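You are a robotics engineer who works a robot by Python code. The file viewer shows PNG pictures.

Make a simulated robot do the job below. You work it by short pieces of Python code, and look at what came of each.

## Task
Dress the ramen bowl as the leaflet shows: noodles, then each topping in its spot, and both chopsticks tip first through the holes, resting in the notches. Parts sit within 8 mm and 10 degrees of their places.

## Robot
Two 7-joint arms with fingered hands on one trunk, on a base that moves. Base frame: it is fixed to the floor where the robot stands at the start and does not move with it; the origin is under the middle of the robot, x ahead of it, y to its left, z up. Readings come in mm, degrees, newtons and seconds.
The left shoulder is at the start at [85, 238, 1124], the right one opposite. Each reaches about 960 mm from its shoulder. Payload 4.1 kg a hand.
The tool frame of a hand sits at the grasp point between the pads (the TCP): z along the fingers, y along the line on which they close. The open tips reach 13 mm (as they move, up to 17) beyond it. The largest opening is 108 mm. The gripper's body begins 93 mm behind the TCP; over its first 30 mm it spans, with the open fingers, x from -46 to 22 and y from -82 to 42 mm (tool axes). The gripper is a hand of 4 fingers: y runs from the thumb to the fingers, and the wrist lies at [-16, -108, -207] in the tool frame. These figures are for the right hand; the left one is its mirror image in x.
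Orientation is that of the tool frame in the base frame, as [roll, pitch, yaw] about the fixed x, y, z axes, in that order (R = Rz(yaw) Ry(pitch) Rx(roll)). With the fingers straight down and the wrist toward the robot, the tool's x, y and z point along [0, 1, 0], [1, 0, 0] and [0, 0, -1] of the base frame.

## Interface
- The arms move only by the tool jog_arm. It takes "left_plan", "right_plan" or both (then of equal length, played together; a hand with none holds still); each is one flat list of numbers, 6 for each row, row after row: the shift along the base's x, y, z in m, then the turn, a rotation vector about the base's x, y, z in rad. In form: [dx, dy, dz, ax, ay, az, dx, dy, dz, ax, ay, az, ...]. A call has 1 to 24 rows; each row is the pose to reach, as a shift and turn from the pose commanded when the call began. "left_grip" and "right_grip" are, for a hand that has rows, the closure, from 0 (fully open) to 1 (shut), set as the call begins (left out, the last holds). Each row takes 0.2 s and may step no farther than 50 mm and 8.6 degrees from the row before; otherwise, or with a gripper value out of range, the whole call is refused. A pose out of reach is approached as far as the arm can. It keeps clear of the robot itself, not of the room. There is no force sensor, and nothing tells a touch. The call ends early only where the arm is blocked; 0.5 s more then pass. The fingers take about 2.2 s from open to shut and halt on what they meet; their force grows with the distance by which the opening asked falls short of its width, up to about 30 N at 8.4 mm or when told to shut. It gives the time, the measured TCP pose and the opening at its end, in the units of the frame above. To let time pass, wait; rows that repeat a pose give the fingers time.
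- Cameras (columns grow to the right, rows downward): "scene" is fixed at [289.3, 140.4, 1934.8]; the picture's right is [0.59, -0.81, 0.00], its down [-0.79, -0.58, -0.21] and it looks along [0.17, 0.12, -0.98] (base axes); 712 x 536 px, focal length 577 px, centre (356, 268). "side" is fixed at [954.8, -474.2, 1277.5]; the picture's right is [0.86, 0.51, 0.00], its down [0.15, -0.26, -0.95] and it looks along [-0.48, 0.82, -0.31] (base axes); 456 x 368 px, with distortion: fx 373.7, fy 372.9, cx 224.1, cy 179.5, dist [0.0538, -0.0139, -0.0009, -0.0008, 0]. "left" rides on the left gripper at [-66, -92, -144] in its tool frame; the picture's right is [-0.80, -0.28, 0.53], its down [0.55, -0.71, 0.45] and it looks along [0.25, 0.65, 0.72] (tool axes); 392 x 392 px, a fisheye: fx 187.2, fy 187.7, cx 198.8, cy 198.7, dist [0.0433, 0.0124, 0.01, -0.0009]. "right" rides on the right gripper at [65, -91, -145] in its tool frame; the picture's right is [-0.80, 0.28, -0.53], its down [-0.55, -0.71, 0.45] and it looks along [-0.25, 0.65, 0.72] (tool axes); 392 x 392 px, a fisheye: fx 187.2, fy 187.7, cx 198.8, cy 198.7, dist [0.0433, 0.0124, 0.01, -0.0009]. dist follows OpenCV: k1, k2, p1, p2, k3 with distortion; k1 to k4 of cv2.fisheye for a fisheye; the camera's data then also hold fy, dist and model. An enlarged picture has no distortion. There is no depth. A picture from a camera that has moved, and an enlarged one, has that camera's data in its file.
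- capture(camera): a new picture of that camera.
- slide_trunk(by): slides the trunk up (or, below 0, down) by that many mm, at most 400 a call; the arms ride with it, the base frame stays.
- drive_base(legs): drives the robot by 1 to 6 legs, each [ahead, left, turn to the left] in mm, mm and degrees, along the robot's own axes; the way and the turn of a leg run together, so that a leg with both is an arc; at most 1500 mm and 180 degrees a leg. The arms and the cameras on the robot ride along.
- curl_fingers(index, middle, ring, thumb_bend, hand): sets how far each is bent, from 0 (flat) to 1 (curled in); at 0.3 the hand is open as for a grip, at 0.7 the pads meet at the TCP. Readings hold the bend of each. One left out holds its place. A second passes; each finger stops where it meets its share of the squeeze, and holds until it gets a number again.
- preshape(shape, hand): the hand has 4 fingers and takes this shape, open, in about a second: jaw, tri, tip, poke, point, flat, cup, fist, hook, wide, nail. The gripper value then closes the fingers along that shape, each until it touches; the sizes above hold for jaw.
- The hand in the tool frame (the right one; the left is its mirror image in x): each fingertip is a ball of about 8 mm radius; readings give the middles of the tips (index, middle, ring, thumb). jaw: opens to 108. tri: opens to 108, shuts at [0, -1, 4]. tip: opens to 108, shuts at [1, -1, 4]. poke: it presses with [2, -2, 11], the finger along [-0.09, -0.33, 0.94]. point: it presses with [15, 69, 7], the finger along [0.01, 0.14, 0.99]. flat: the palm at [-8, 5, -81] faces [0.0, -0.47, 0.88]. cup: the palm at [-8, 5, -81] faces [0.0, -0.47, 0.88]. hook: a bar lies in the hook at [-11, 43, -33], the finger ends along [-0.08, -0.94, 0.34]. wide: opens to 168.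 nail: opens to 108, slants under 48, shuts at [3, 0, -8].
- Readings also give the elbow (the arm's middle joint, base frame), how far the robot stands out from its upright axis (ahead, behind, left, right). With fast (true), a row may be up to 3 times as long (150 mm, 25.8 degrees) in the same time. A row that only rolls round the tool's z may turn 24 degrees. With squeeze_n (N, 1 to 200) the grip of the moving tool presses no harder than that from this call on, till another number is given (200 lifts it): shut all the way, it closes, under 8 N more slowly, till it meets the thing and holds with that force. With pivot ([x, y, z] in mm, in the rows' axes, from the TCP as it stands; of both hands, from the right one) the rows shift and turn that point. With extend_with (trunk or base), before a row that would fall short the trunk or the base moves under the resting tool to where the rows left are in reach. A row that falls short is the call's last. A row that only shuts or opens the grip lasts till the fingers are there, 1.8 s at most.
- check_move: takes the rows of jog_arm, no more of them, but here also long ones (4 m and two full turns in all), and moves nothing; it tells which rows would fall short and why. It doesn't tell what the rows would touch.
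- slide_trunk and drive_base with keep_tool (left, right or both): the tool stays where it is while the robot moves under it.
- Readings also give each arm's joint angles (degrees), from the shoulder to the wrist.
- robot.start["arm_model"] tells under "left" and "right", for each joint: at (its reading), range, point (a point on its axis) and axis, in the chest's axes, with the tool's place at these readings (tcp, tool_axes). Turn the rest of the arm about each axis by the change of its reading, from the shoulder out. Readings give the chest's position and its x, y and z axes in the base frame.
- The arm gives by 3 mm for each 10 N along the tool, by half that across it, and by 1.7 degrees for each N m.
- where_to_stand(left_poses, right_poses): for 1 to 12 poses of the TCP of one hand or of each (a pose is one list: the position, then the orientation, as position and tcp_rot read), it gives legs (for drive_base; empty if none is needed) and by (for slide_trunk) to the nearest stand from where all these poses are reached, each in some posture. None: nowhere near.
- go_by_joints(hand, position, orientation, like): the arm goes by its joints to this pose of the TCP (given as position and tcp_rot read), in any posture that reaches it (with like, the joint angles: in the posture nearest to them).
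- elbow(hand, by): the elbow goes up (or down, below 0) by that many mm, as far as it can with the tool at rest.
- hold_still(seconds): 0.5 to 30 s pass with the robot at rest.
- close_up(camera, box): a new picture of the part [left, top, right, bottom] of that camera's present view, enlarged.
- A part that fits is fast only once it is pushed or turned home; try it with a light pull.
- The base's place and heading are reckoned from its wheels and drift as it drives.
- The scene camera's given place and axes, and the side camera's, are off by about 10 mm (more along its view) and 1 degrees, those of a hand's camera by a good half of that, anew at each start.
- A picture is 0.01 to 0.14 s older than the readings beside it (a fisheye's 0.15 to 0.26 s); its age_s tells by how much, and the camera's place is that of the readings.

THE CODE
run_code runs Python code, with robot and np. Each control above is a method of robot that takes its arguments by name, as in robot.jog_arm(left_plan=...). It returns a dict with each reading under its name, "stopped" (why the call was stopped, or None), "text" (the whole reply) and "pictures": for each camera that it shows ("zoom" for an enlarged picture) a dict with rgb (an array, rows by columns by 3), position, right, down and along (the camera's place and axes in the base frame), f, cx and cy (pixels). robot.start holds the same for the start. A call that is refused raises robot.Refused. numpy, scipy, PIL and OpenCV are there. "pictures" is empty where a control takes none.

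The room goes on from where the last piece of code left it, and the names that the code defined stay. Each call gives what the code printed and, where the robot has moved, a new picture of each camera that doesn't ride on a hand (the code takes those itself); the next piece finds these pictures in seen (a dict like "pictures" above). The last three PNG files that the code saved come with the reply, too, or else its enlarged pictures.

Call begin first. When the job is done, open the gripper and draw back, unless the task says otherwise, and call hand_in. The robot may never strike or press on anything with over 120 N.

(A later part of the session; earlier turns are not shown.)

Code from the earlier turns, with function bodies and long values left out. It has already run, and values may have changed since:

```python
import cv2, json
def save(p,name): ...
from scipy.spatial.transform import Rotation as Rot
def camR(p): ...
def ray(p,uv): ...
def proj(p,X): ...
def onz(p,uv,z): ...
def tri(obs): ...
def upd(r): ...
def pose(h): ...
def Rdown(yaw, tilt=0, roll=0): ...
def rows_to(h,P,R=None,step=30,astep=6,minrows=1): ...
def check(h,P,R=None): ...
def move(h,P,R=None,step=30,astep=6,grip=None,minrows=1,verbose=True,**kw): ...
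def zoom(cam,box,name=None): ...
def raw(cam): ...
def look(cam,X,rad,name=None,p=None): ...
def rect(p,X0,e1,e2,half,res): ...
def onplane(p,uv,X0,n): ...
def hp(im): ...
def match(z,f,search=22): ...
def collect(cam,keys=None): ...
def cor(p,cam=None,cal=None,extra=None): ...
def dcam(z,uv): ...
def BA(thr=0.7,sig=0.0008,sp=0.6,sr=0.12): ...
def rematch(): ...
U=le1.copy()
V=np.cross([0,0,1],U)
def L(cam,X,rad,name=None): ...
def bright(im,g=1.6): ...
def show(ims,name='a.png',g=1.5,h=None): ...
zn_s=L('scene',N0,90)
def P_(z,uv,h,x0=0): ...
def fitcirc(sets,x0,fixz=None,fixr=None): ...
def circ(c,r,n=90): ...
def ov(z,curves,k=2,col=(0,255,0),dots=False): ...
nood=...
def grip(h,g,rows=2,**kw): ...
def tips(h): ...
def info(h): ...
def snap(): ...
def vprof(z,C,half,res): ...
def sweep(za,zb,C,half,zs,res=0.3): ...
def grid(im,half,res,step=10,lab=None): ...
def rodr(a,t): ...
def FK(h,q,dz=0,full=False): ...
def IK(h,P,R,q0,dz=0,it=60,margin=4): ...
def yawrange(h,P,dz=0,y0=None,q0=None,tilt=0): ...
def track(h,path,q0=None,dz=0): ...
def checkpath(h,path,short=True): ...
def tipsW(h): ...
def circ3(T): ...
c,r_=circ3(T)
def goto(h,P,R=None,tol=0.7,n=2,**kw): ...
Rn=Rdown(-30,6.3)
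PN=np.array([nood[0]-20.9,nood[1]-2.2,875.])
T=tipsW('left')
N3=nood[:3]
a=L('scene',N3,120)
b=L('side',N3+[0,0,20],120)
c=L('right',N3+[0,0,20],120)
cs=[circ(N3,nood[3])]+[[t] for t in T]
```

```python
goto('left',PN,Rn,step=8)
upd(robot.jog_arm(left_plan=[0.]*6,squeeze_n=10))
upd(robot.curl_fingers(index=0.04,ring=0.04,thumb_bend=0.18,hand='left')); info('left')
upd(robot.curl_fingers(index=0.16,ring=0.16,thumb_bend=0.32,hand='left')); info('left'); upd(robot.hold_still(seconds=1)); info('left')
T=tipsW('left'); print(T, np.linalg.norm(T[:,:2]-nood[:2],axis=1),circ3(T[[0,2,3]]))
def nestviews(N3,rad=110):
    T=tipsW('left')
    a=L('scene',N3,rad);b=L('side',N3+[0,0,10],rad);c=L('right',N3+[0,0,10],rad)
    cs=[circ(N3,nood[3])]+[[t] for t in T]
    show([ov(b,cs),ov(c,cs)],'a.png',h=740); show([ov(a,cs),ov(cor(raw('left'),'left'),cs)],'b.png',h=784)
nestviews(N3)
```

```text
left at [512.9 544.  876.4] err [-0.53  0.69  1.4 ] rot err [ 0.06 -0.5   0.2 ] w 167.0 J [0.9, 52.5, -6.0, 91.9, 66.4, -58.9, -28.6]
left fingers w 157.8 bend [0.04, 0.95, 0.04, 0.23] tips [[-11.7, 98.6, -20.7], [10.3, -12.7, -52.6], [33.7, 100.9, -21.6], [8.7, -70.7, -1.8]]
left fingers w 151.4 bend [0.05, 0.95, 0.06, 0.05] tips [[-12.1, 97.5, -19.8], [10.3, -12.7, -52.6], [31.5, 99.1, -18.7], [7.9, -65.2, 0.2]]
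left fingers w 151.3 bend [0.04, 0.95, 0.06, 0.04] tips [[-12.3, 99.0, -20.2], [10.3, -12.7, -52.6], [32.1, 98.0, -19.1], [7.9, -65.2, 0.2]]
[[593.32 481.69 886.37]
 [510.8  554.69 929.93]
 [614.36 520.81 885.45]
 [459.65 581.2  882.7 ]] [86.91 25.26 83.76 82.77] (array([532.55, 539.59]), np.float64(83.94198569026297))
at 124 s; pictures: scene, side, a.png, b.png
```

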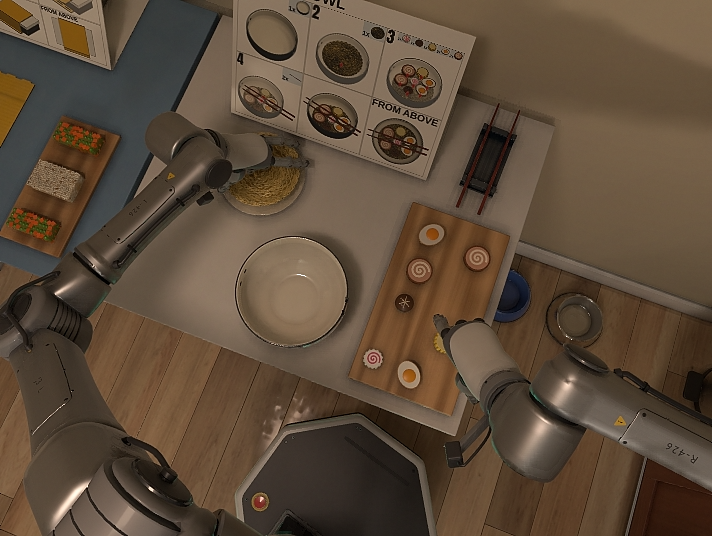

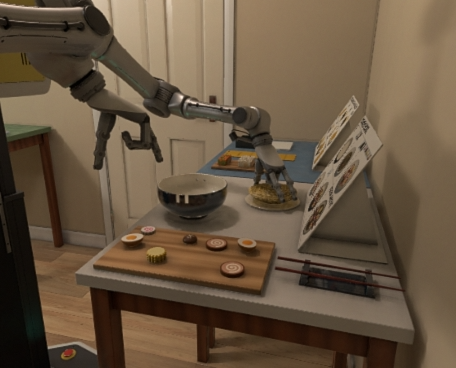

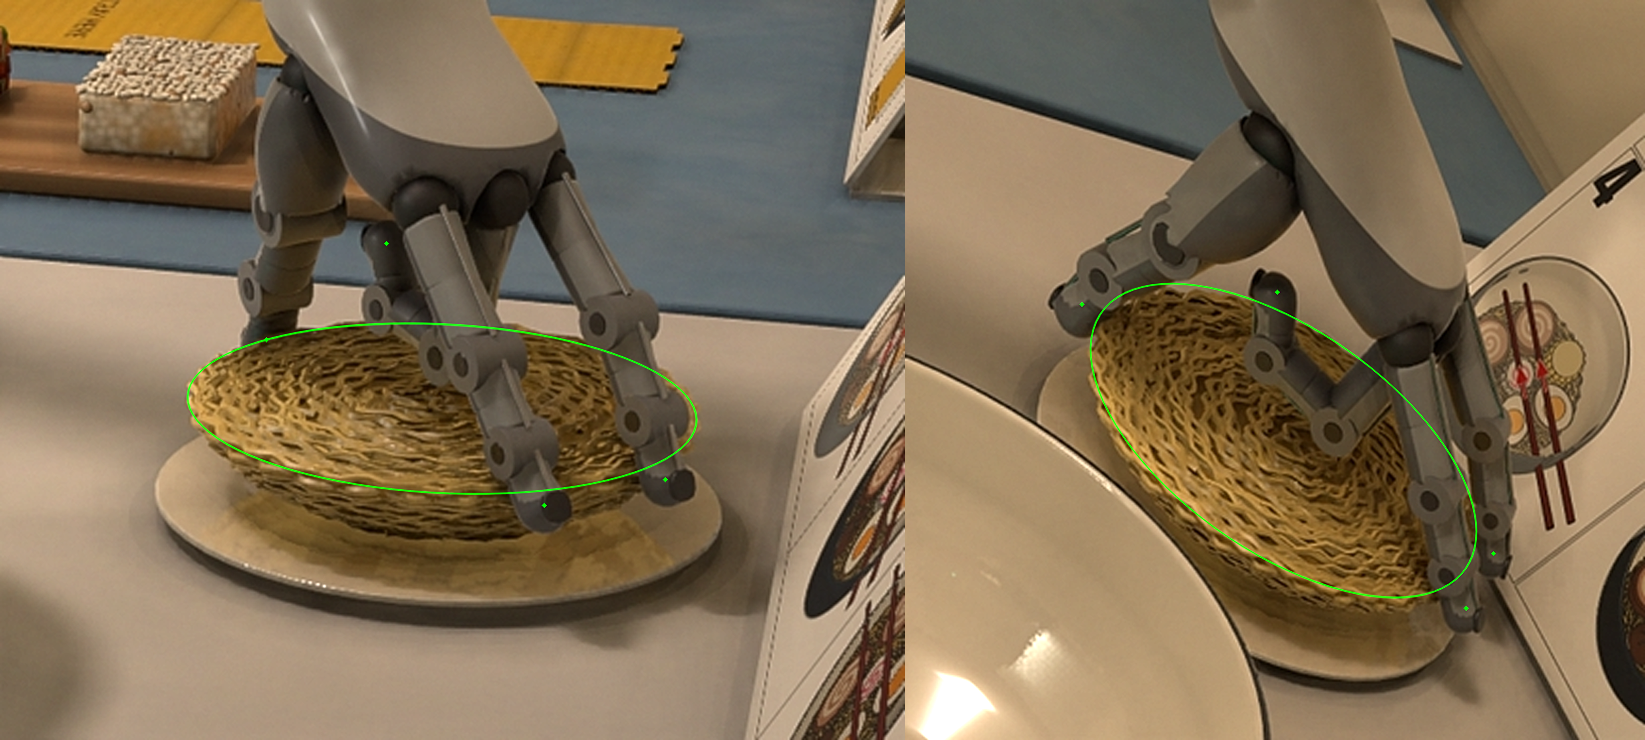

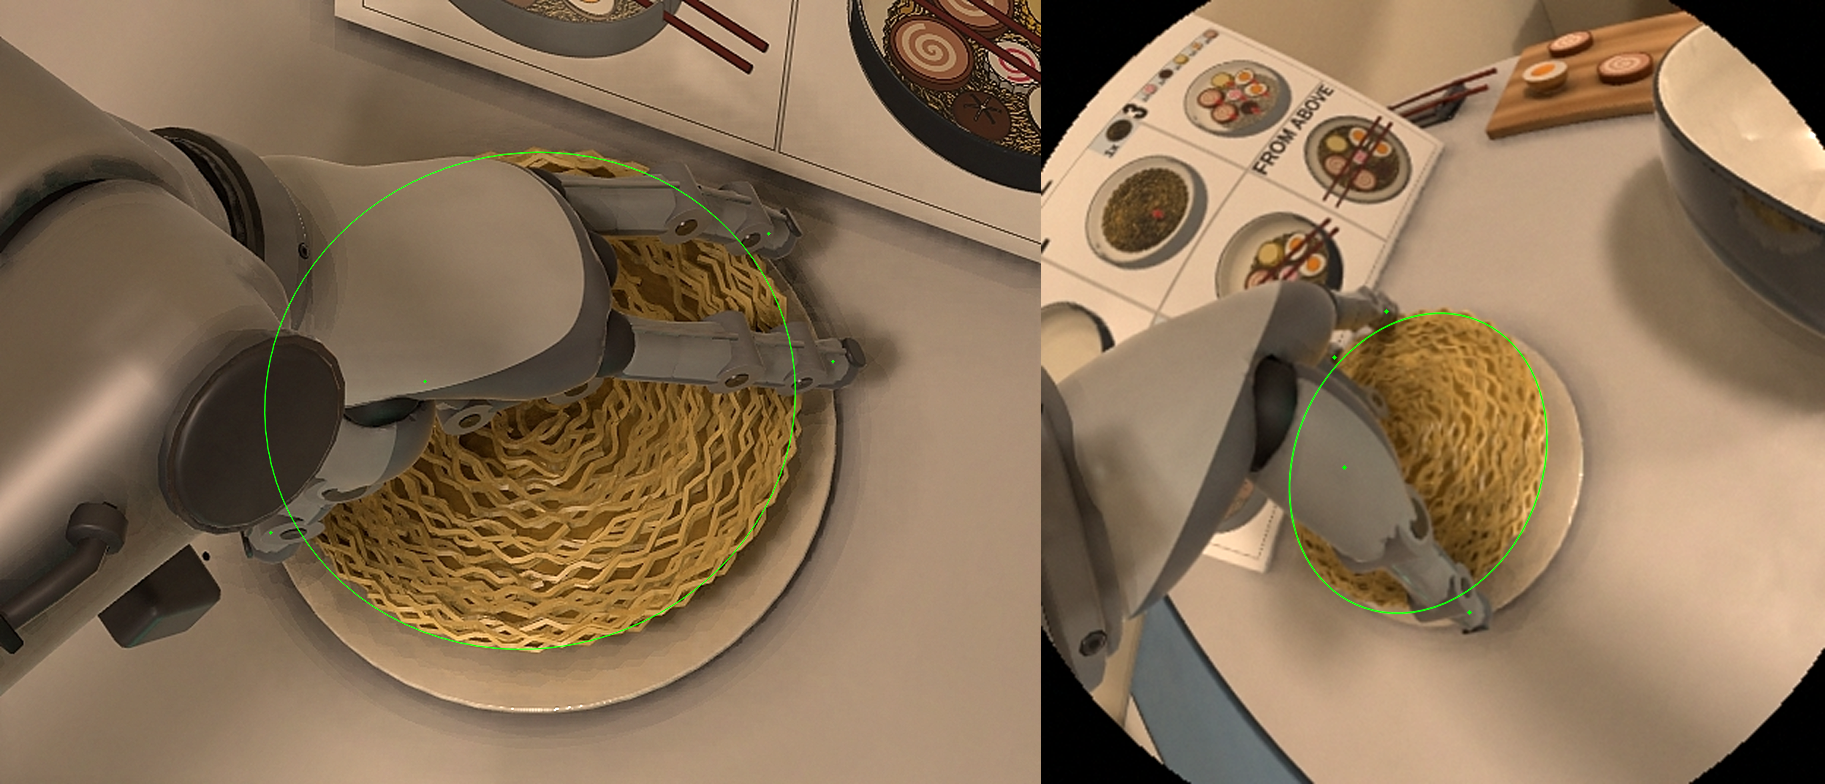

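```python
p0,R0=pose('left')
move('left',p0+[0,0,12],R0,step=4); info('left')
z1=L('left',N3+[0,0,12],70)
upd(robot.hold_still(seconds=5)); info('left')
z2=L('left',N3+[0,0,12],70)
nestviews(N3+pose('left')[0]-p0)
show([z1,z2],'c.png',h=600)
```

```text
left at [511.8 543.1 886.7] err [-0.3  0.9 -1.6] rot err [ 0.12 -0.19 -0.  ] w 138.0 J [0.5, 53.3, -5.3, 93.5, 66.7, -59.6, -27.6]
left fingers w 138.0 bend [0.06, 0.95, 0.09, 0.12] tips [[-11.1, 96.2, -17.2], [10.3, -12.7, -52.6], [30.9, 93.9, -14.8], [7.0, -55.1, 3.7]]
left fingers w 133.6 bend [0.06, 0.95, 0.1, 0.24] tips [[-11.1, 96.2, -17.2], [10.3, -12.7, -52.6], [30.1, 92.9, -14.6], [6.0, -49.8, 4.0]]
at 137 s; pictures: scene, side, a.png, b.png, c.png
```

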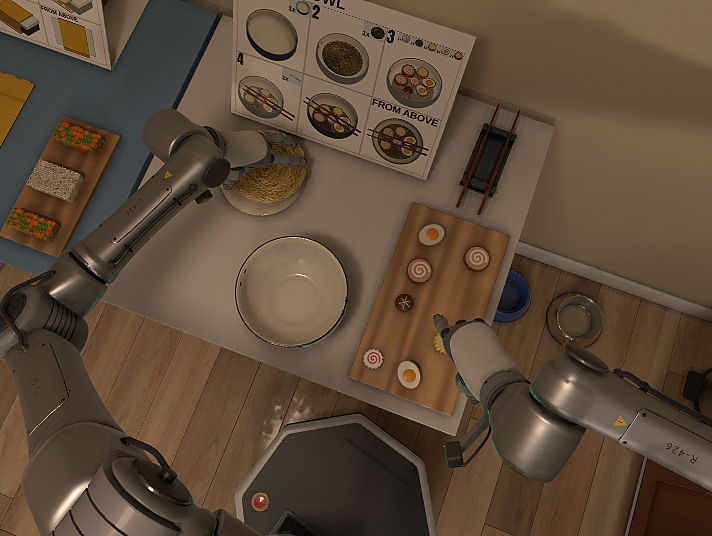

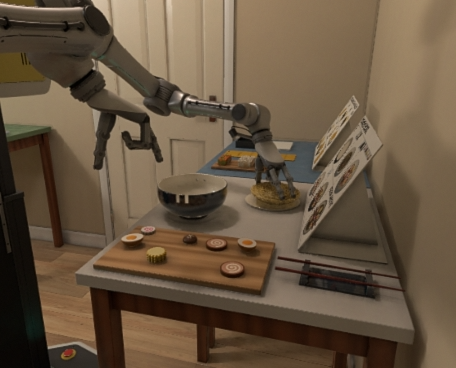

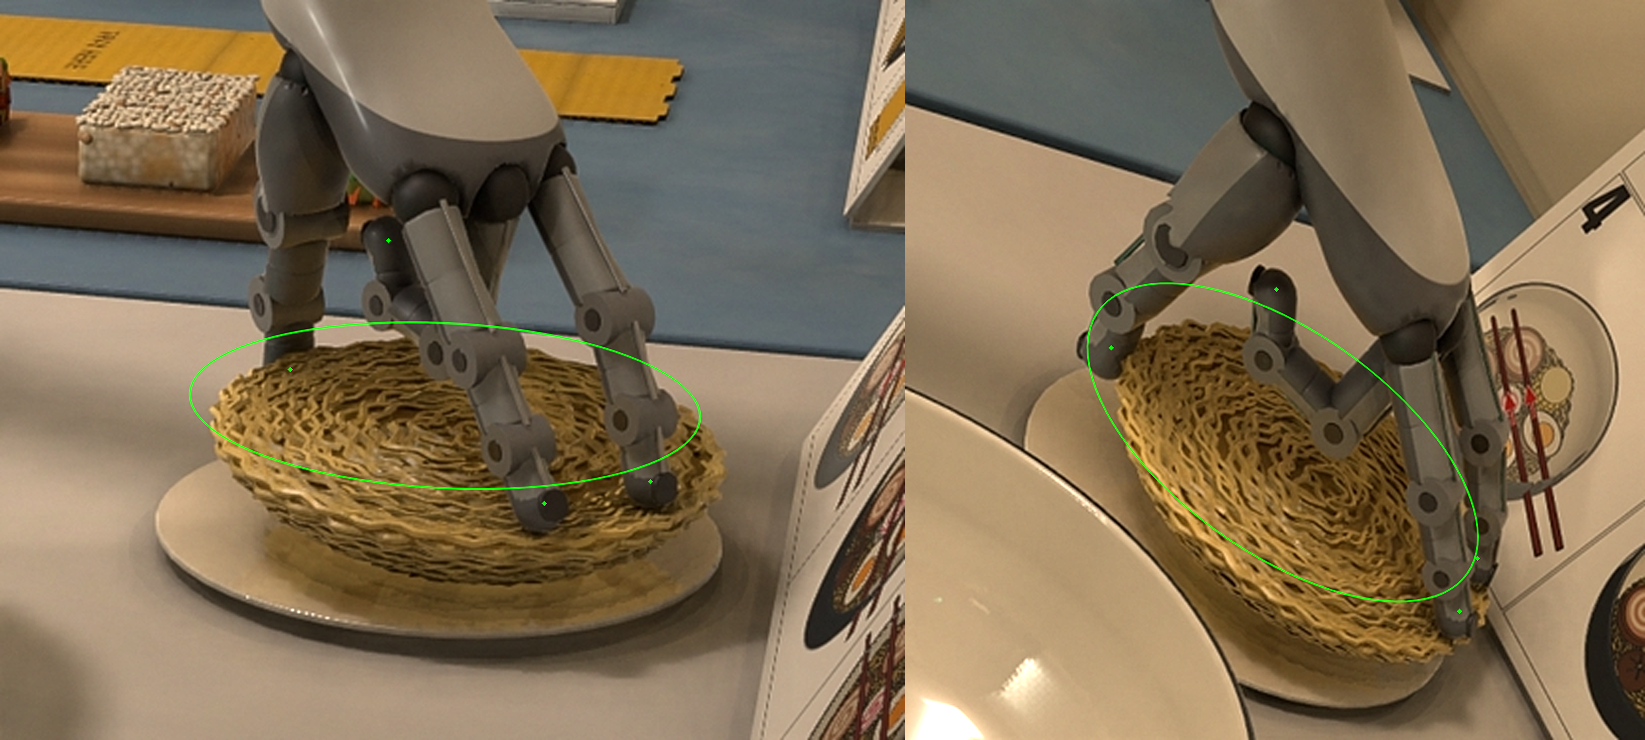

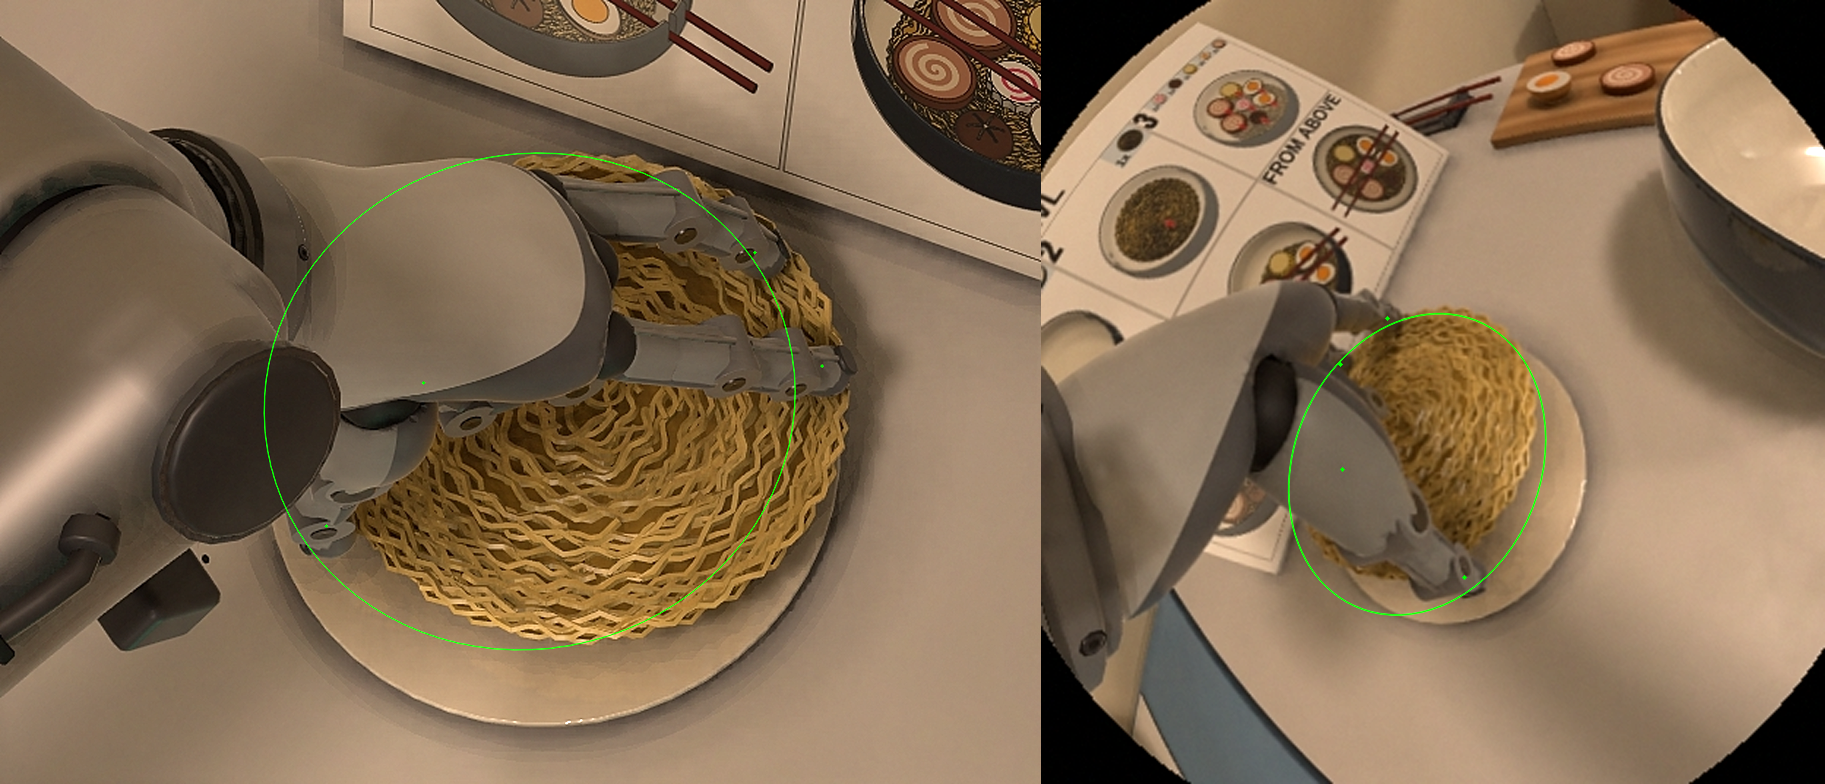

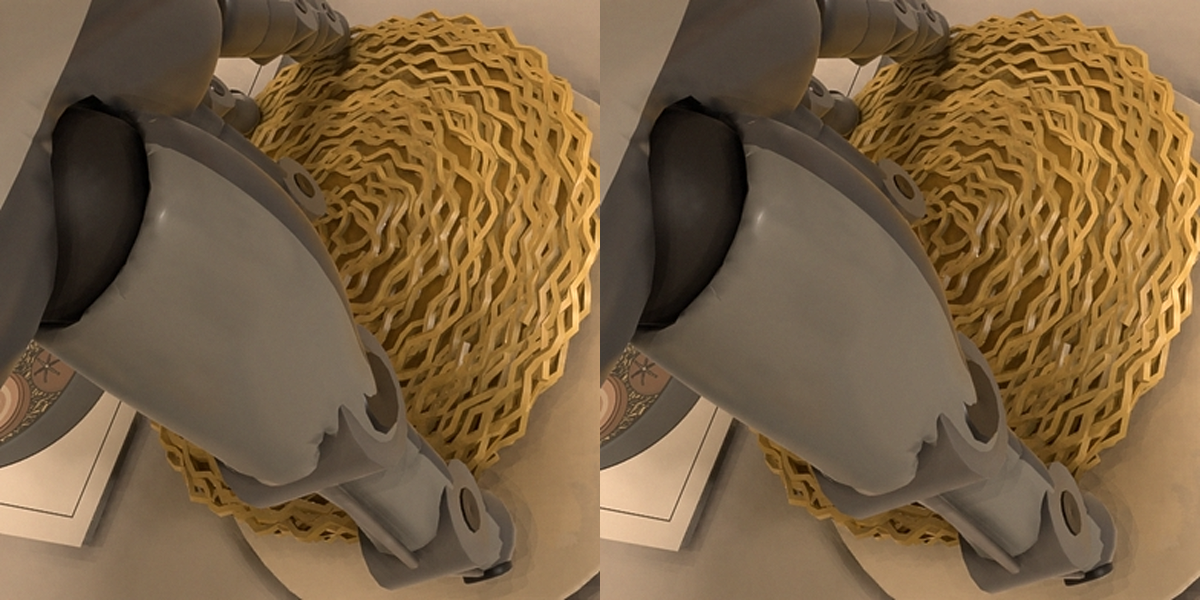

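```python
upd(robot.curl_fingers(index=0.0,ring=0.0,thumb_bend=0.13,hand='left'))
p0,R0=pose('left'); move('left',p0+[0,0,40],R0,step=10)
move('left',[440,600,1030],Rdown(-10),step=25); upd(robot.hold_still(seconds=0.5))
zn_s2=L('scene',N3,110)
def track_planar(zref,Xref,z,X0,half=45,search=25,angs=np.arange(-20,21,2.),res=0.4):
    big=hp(rect(z,X0,U,V,half+search,res)); best=None
    for a in angs:
        Ra=Rot.from_euler('z',-a,degrees=True); ref=hp(rect(zref,Xref,Ra.apply(U),Ra.apply(V),half+8,res)); m=int(round(8/res)); ref=ref[m:-m,m:-m]
        c=cv2.matchTemplate(big,ref,cv2.TM_CCOEFF_NORMED); iy,ix=np.unravel_index(np.argmax(c),c.shape)
        if best is None or c[iy,ix]>best[0]: best=(c[iy,ix],a,np.array(X0)+(ix*res-search)*U-(iy*res-search)*V)
    return best
N3[2]=885
b=track_planar(zn_s,N3,zn_s2,N3); print(b)
Nn=b[2]
zr=L('right',Nn,95); zl=L('left',Nn,95); zd=L('side',Nn,95)
for off in [(0,0),(30,0),(-30,0),(0,30),(0,-30),(55,0),(-55,0),(0,55),(0,-55)]:
    print(off,sweep(zn_s2,zl,Nn[:2]+off,12,np.arange(875,900,0.5)),sweep(zr,zl,Nn[:2]+off,12,np.arange(875,900,0.5)))
cs=[circ(Nn,75)]
show([ov(zn_s2,cs),ov(zl,cs)],'a.png',h=700);show([ov(zr,cs),ov(zd,cs)],'b.png',h=700)
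```

```text
left at [513.2 542.9 926.4] err [ 0.9 -0.4 -1.6] rot err [0. 0. 0.] w 168.1 J [0.0, 56.3, -2.8, 98.3, 68.1, -63.2, -24.0]
left at [ 439.8  599.3 1030.2] err [-0.2 -0.7  0.2] rot err [-0.39  0.07 -0.3 ] w 166.1 J [-20.0, 60.1, 19.9, 114.0, 67.5, -62.4, -4.8]
(np.float32(0.9561401), np.float64(2.0), array([544.13, 537.59, 885.  ]))
(0, 0) (np.float64(888.5), np.float32(0.2930267)) (np.float64(887.5), np.float32(0.46035388))
(30, 0) (np.float64(887.0), np.float32(0.47366667)) (np.float64(887.5), np.float32(0.34921995))
(-30, 0) (np.float64(887.0), np.float32(0.52093405)) (np.float64(887.5), np.float32(0.465033))
(0, 30) (np.float64(890.0), np.float32(0.34088916)) (np.float64(887.0), np.float32(0.41453218))
(0, -30) (np.float64(889.5), np.float32(0.508188)) (np.float64(895.0), np.float32(0.33037302))
(55, 0) (np.float64(886.5), np.float32(0.51268893)) (np.float64(887.5), np.float32(0.3614224))
(-55, 0) (np.float64(886.5), np.float32(0.23271948)) (np.float64(887.0), np.float32(0.39420077))
(0, 55) (np.float64(890.5), np.float32(0.47283867)) (np.float64(887.0), np.float32(0.47373906))
(0, -55) (np.float64(889.0), np.float32(0.56534654)) (np.float64(887.5), np.float32(0.44400284))
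at 147 s; pictures: scene, side, a.png, b.png
```

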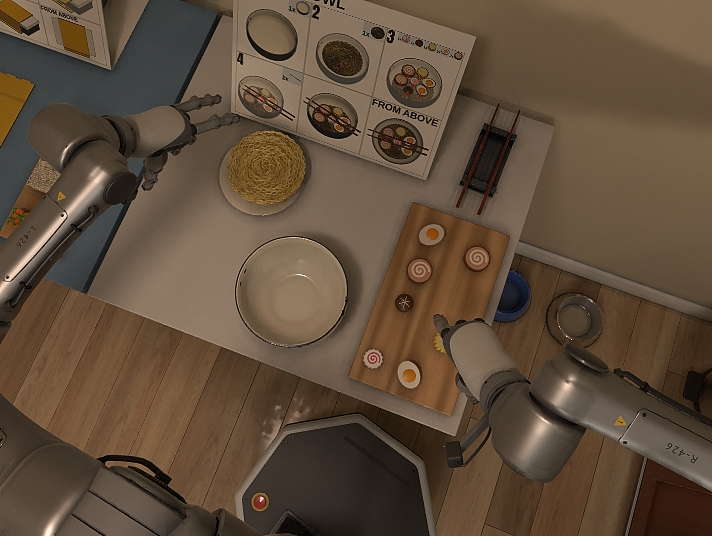

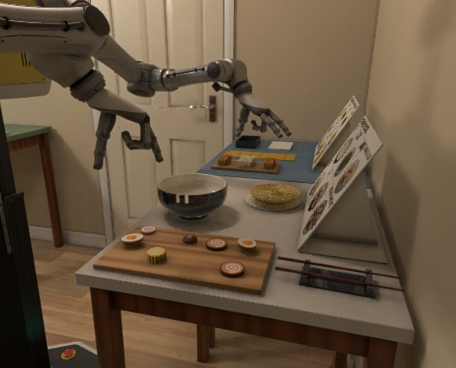

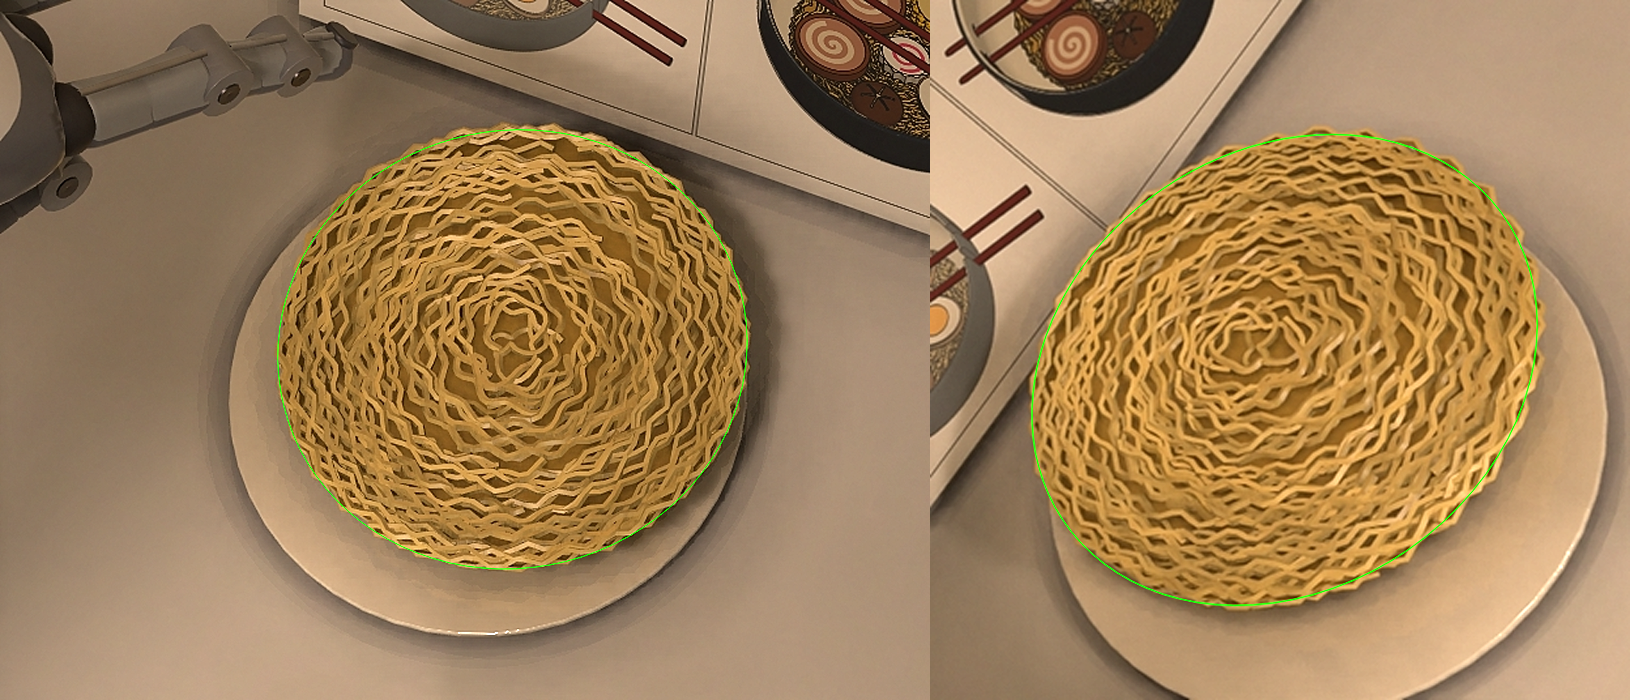

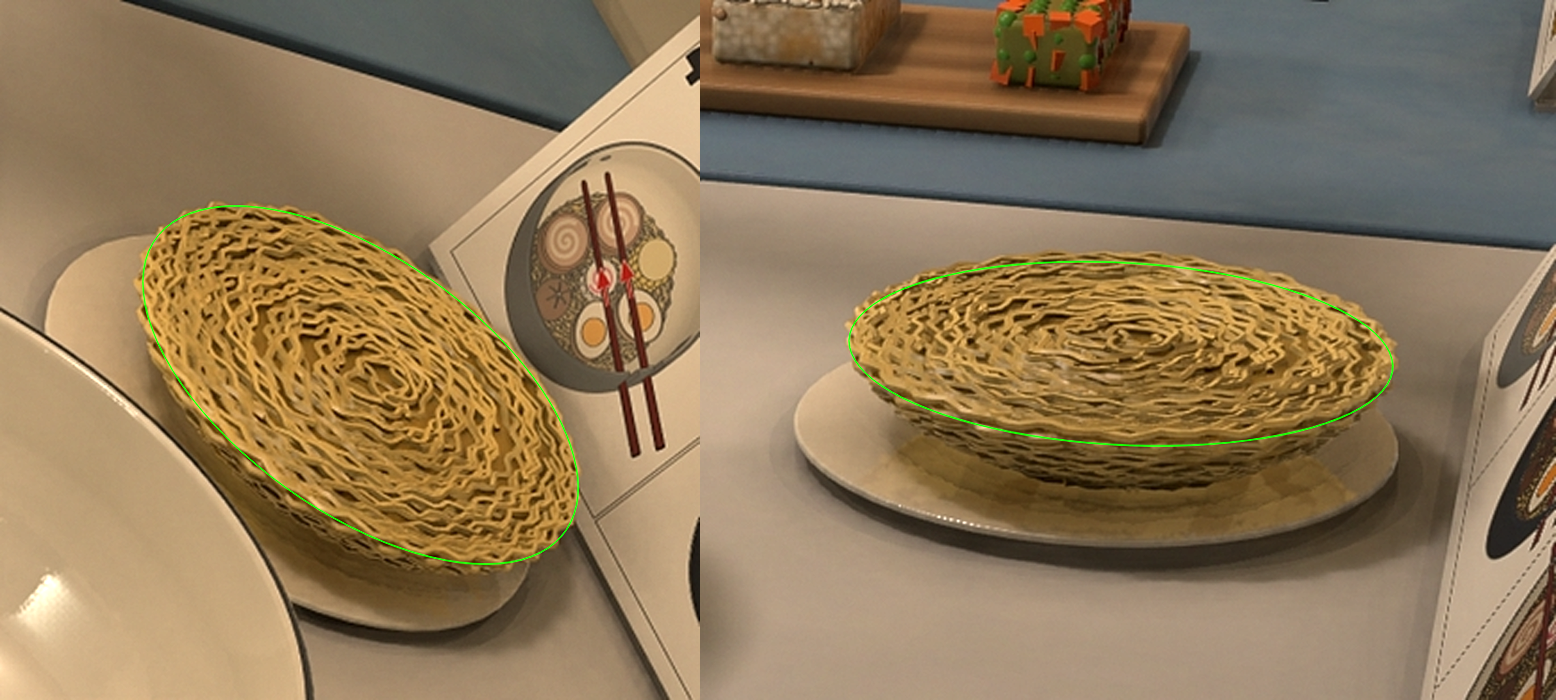

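```python
Nn=np.array([543.7,536.7,887.5])
upd(robot.preshape(shape='wide',hand='left')); grip('left',0); info('left')
upd(robot.curl_fingers(thumb_bend=0.02,hand='left')); upd(robot.hold_still(seconds=0.5)); info('left')
yaw=-45; Rn=Rdown(yaw,5.8); d=np.array([np.cos(np.radians(yaw)),np.sin(np.radians(yaw)),0])
tm=tips('left')[1]
PN=np.r_[(Nn+85.5*d)[:2],882.]-Rn.apply(tm); print(PN)
move('left',PN+[0,0,100],Rn); goto('left',PN+[0,0,22],Rn,step=15)
T=tipsW('left'); print(T, np.linalg.norm(T[:,:2]-Nn[:2],axis=1))
nestviews(Nn)
```

```text
left wide w 167.9 bend [0.11, 0.14, 0.1, 0.0] tips [[-9.1, 91.8, -19.8], [10.0, 91.9, -19.7], [28.5, 92.0, -21.9], [10.1, -89.5, -15.4]]
left fingers w 157.6 bend [0.11, 0.14, 0.1, 0.11] tips [[-9.1, 91.8, -19.8], [10.0, 91.9, -19.7], [28.5, 92.0, -21.9], [9.9, -78.9, -6.0]]
[531.03 535.23 871.69]
left at [531.  535.5 974.3] err [-0.03  0.27  2.61] rot err [ 0.14 -0.28 -0.3 ] w 158.9 J [6.2, 61.1, -4.0, 96.5, 80.3, -70.1, -38.3]
left at [531.9 535.  892.4] err [ 0.87 -0.23 -1.29] rot err [-0.14  0.14 -0.2 ] w 158.9 J [7.3, 55.2, -8.5, 87.4, 77.4, -65.2, -45.5]
[[591.23 462.39 902.85]
 [604.85 475.78 902.68]
 [617.6  488.08 906.21]
 [482.55 598.68 906.72]] [88.21 86.31 88.46 87.07]
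at 161 s; pictures: scene, side, a.png, b.png
```

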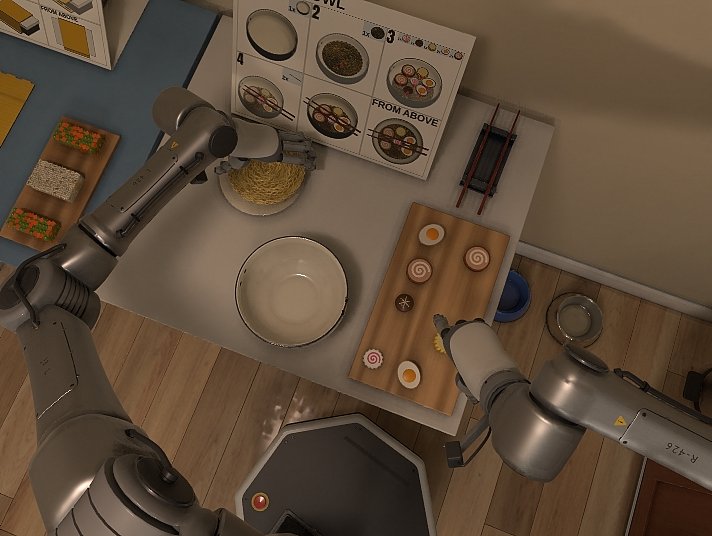

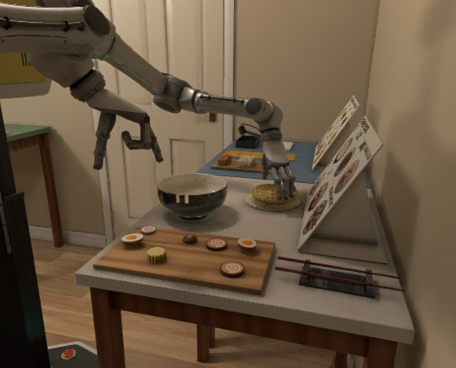

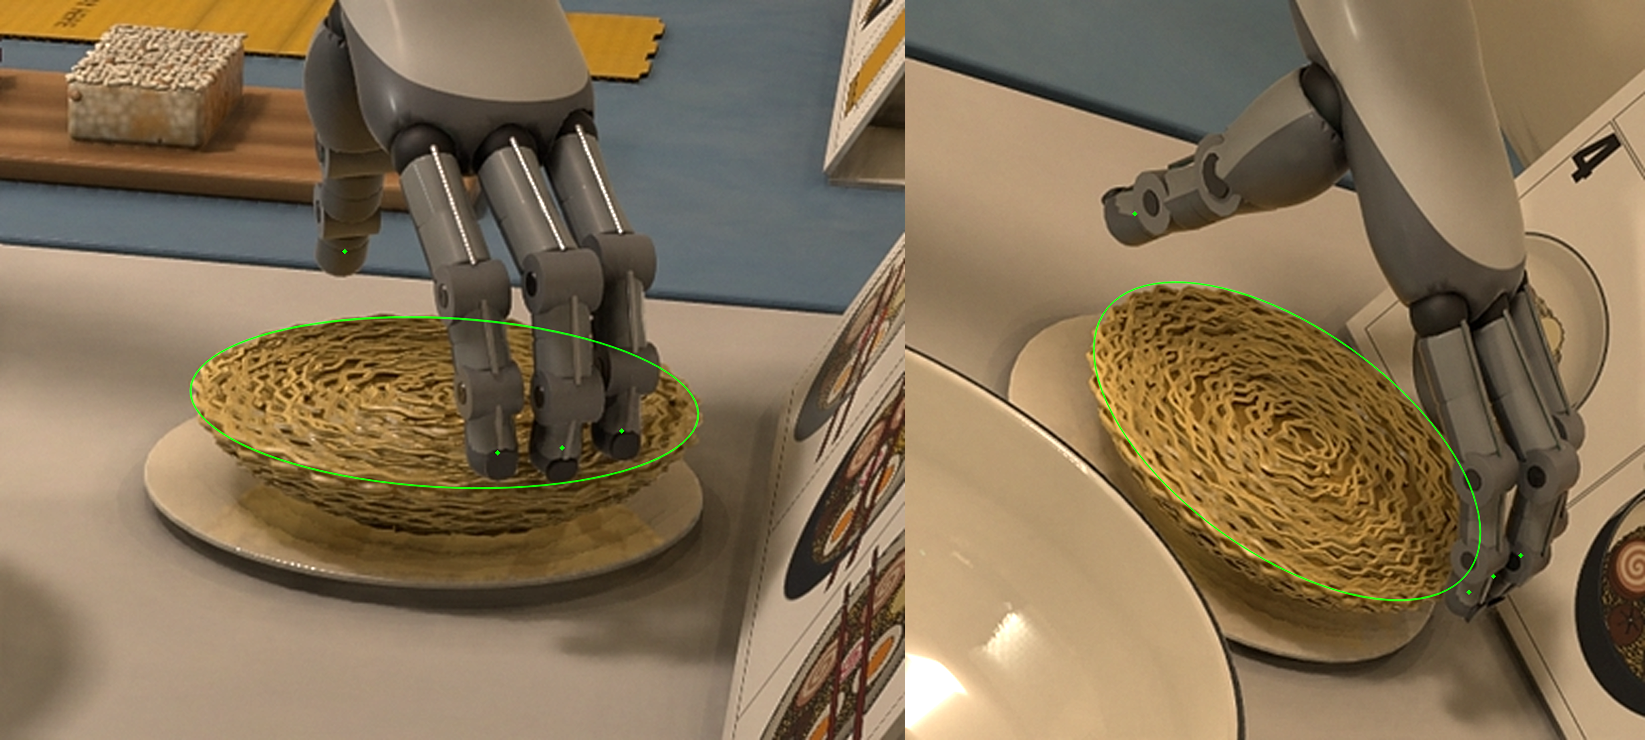

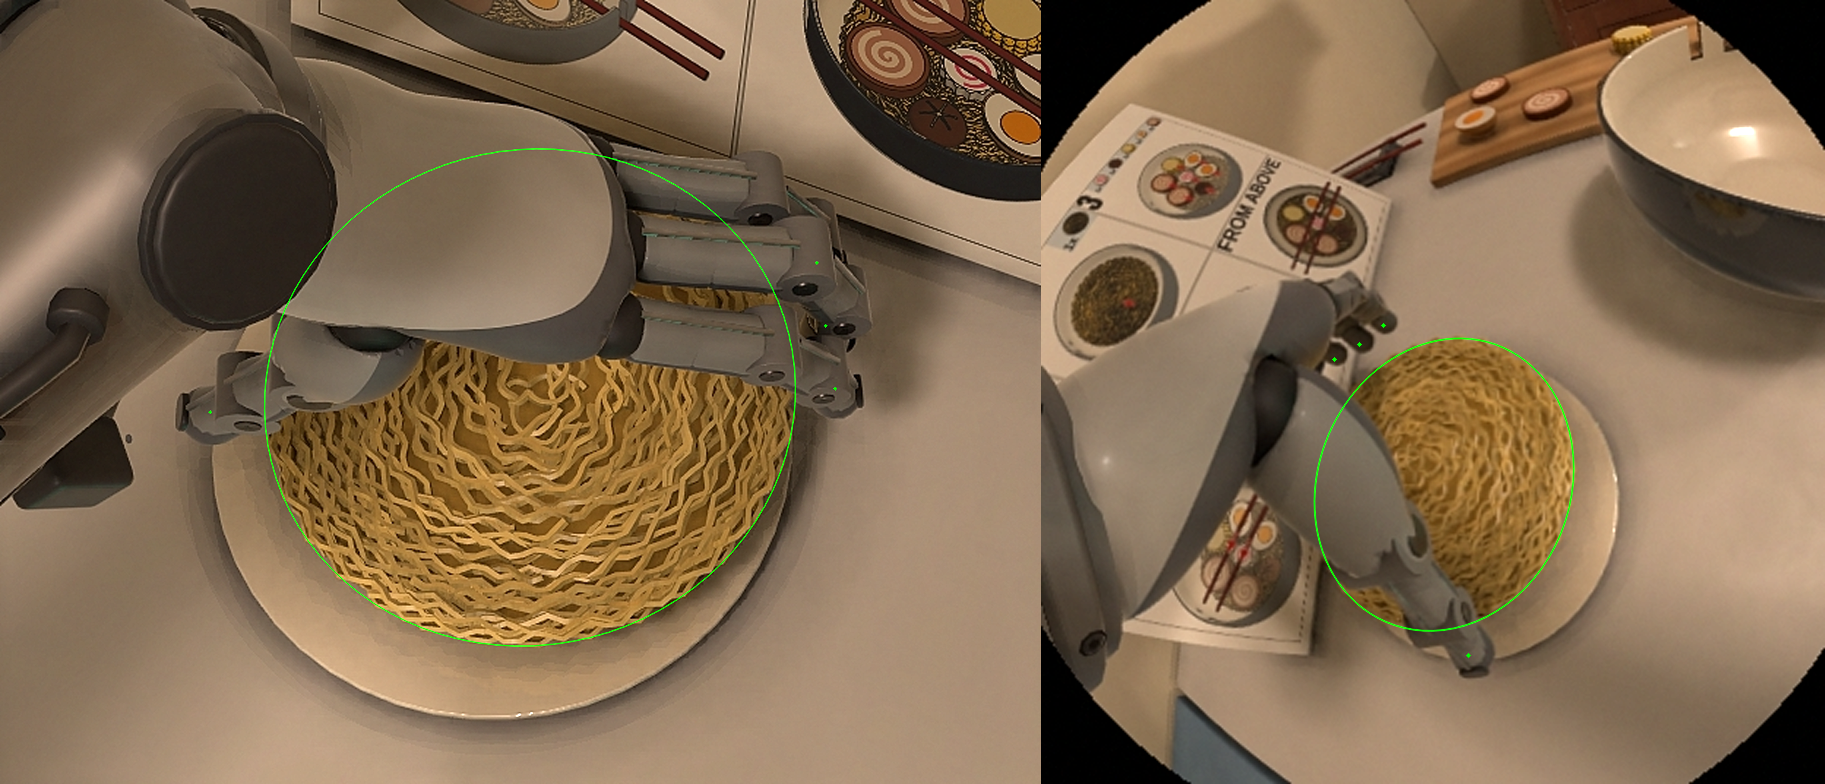

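```python
goto('left',PN-0.7*d,Rn,step=6)
upd(robot.jog_arm(left_plan=[0.]*6,squeeze_n=6)); info('left')
upd(robot.curl_fingers(thumb_bend=0.28,hand='left')); info('left'); upd(robot.hold_still(seconds=1)); info('left')
T=tipsW('left'); print(T, np.linalg.norm(T[:,:2]-Nn[:2],axis=1))
z0=L('left',Nn,80)
p0,R0=pose('left')
move('left',p0+[0,0,8],R0,step=2); info('left')
z1=L('left',Nn+[0,0,8],80)
upd(robot.hold_still(seconds=5)); info('left')
z2=L('left',Nn+[0,0,8],80)
nestviews(Nn+pose('left')[0]-p0)
show([z0,z1,z2],'c.png',h=560)
```

```text
left at [529.7 535.3 870.4] err [-0.83 -0.42 -1.29] rot err [ 0.21  0.07 -0.2 ] w 159.4 J [7.7, 53.6, -9.8, 84.8, 76.3, -63.7, -47.4]
left fingers w 159.1 bend [0.11, 0.14, 0.1, 0.07] tips [[-9.1, 91.8, -19.8], [10.0, 91.9, -19.7], [28.2, 91.0, -22.8], [9.8, -81.0, -6.2]]
left fingers w 153.2 bend [0.11, 0.14, 0.1, 0.22] tips [[-9.1, 91.8, -19.8], [10.0, 91.9, -19.7], [27.3, 93.6, -22.9], [9.4, -75.2, -3.8]]
left fingers w 153.1 bend [0.11, 0.13, 0.1, 0.22] tips [[-9.1, 91.8, -19.8], [10.0, 91.9, -19.7], [27.3, 93.6, -22.9], [9.4, -75.2, -3.8]]
[[589.17 463.48 880.93]
 [602.78 476.87 880.85]
 [616.5  487.61 883.87]
 [484.1  595.54 883.68]] [86.19 84.08 87.8  83.75]
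left at [531.2 536.5 879.9] err [1.4 0.3 0.4] rot err [-0.14  0.   -0.  ] w 148.2 J [7.8, 54.2, -9.5, 85.8, 76.4, -64.4, -46.3]
left fingers w 148.2 bend [0.11, 0.13, 0.1, 0.21] tips [[-9.1, 91.8, -19.8], [9.7, 92.3, -19.0], [27.3, 93.6, -22.9], [7.9, -69.0, -1.4]]
left fingers w 147.6 bend [0.11, 0.13, 0.1, 0.22] tips [[-9.1, 91.8, -19.8], [9.7, 92.3, -19.0], [27.3, 93.6, -22.9], [7.9, -69.0, -1.4]]
at 180 s; pictures: scene, side, a.png, b.png, c.png
```

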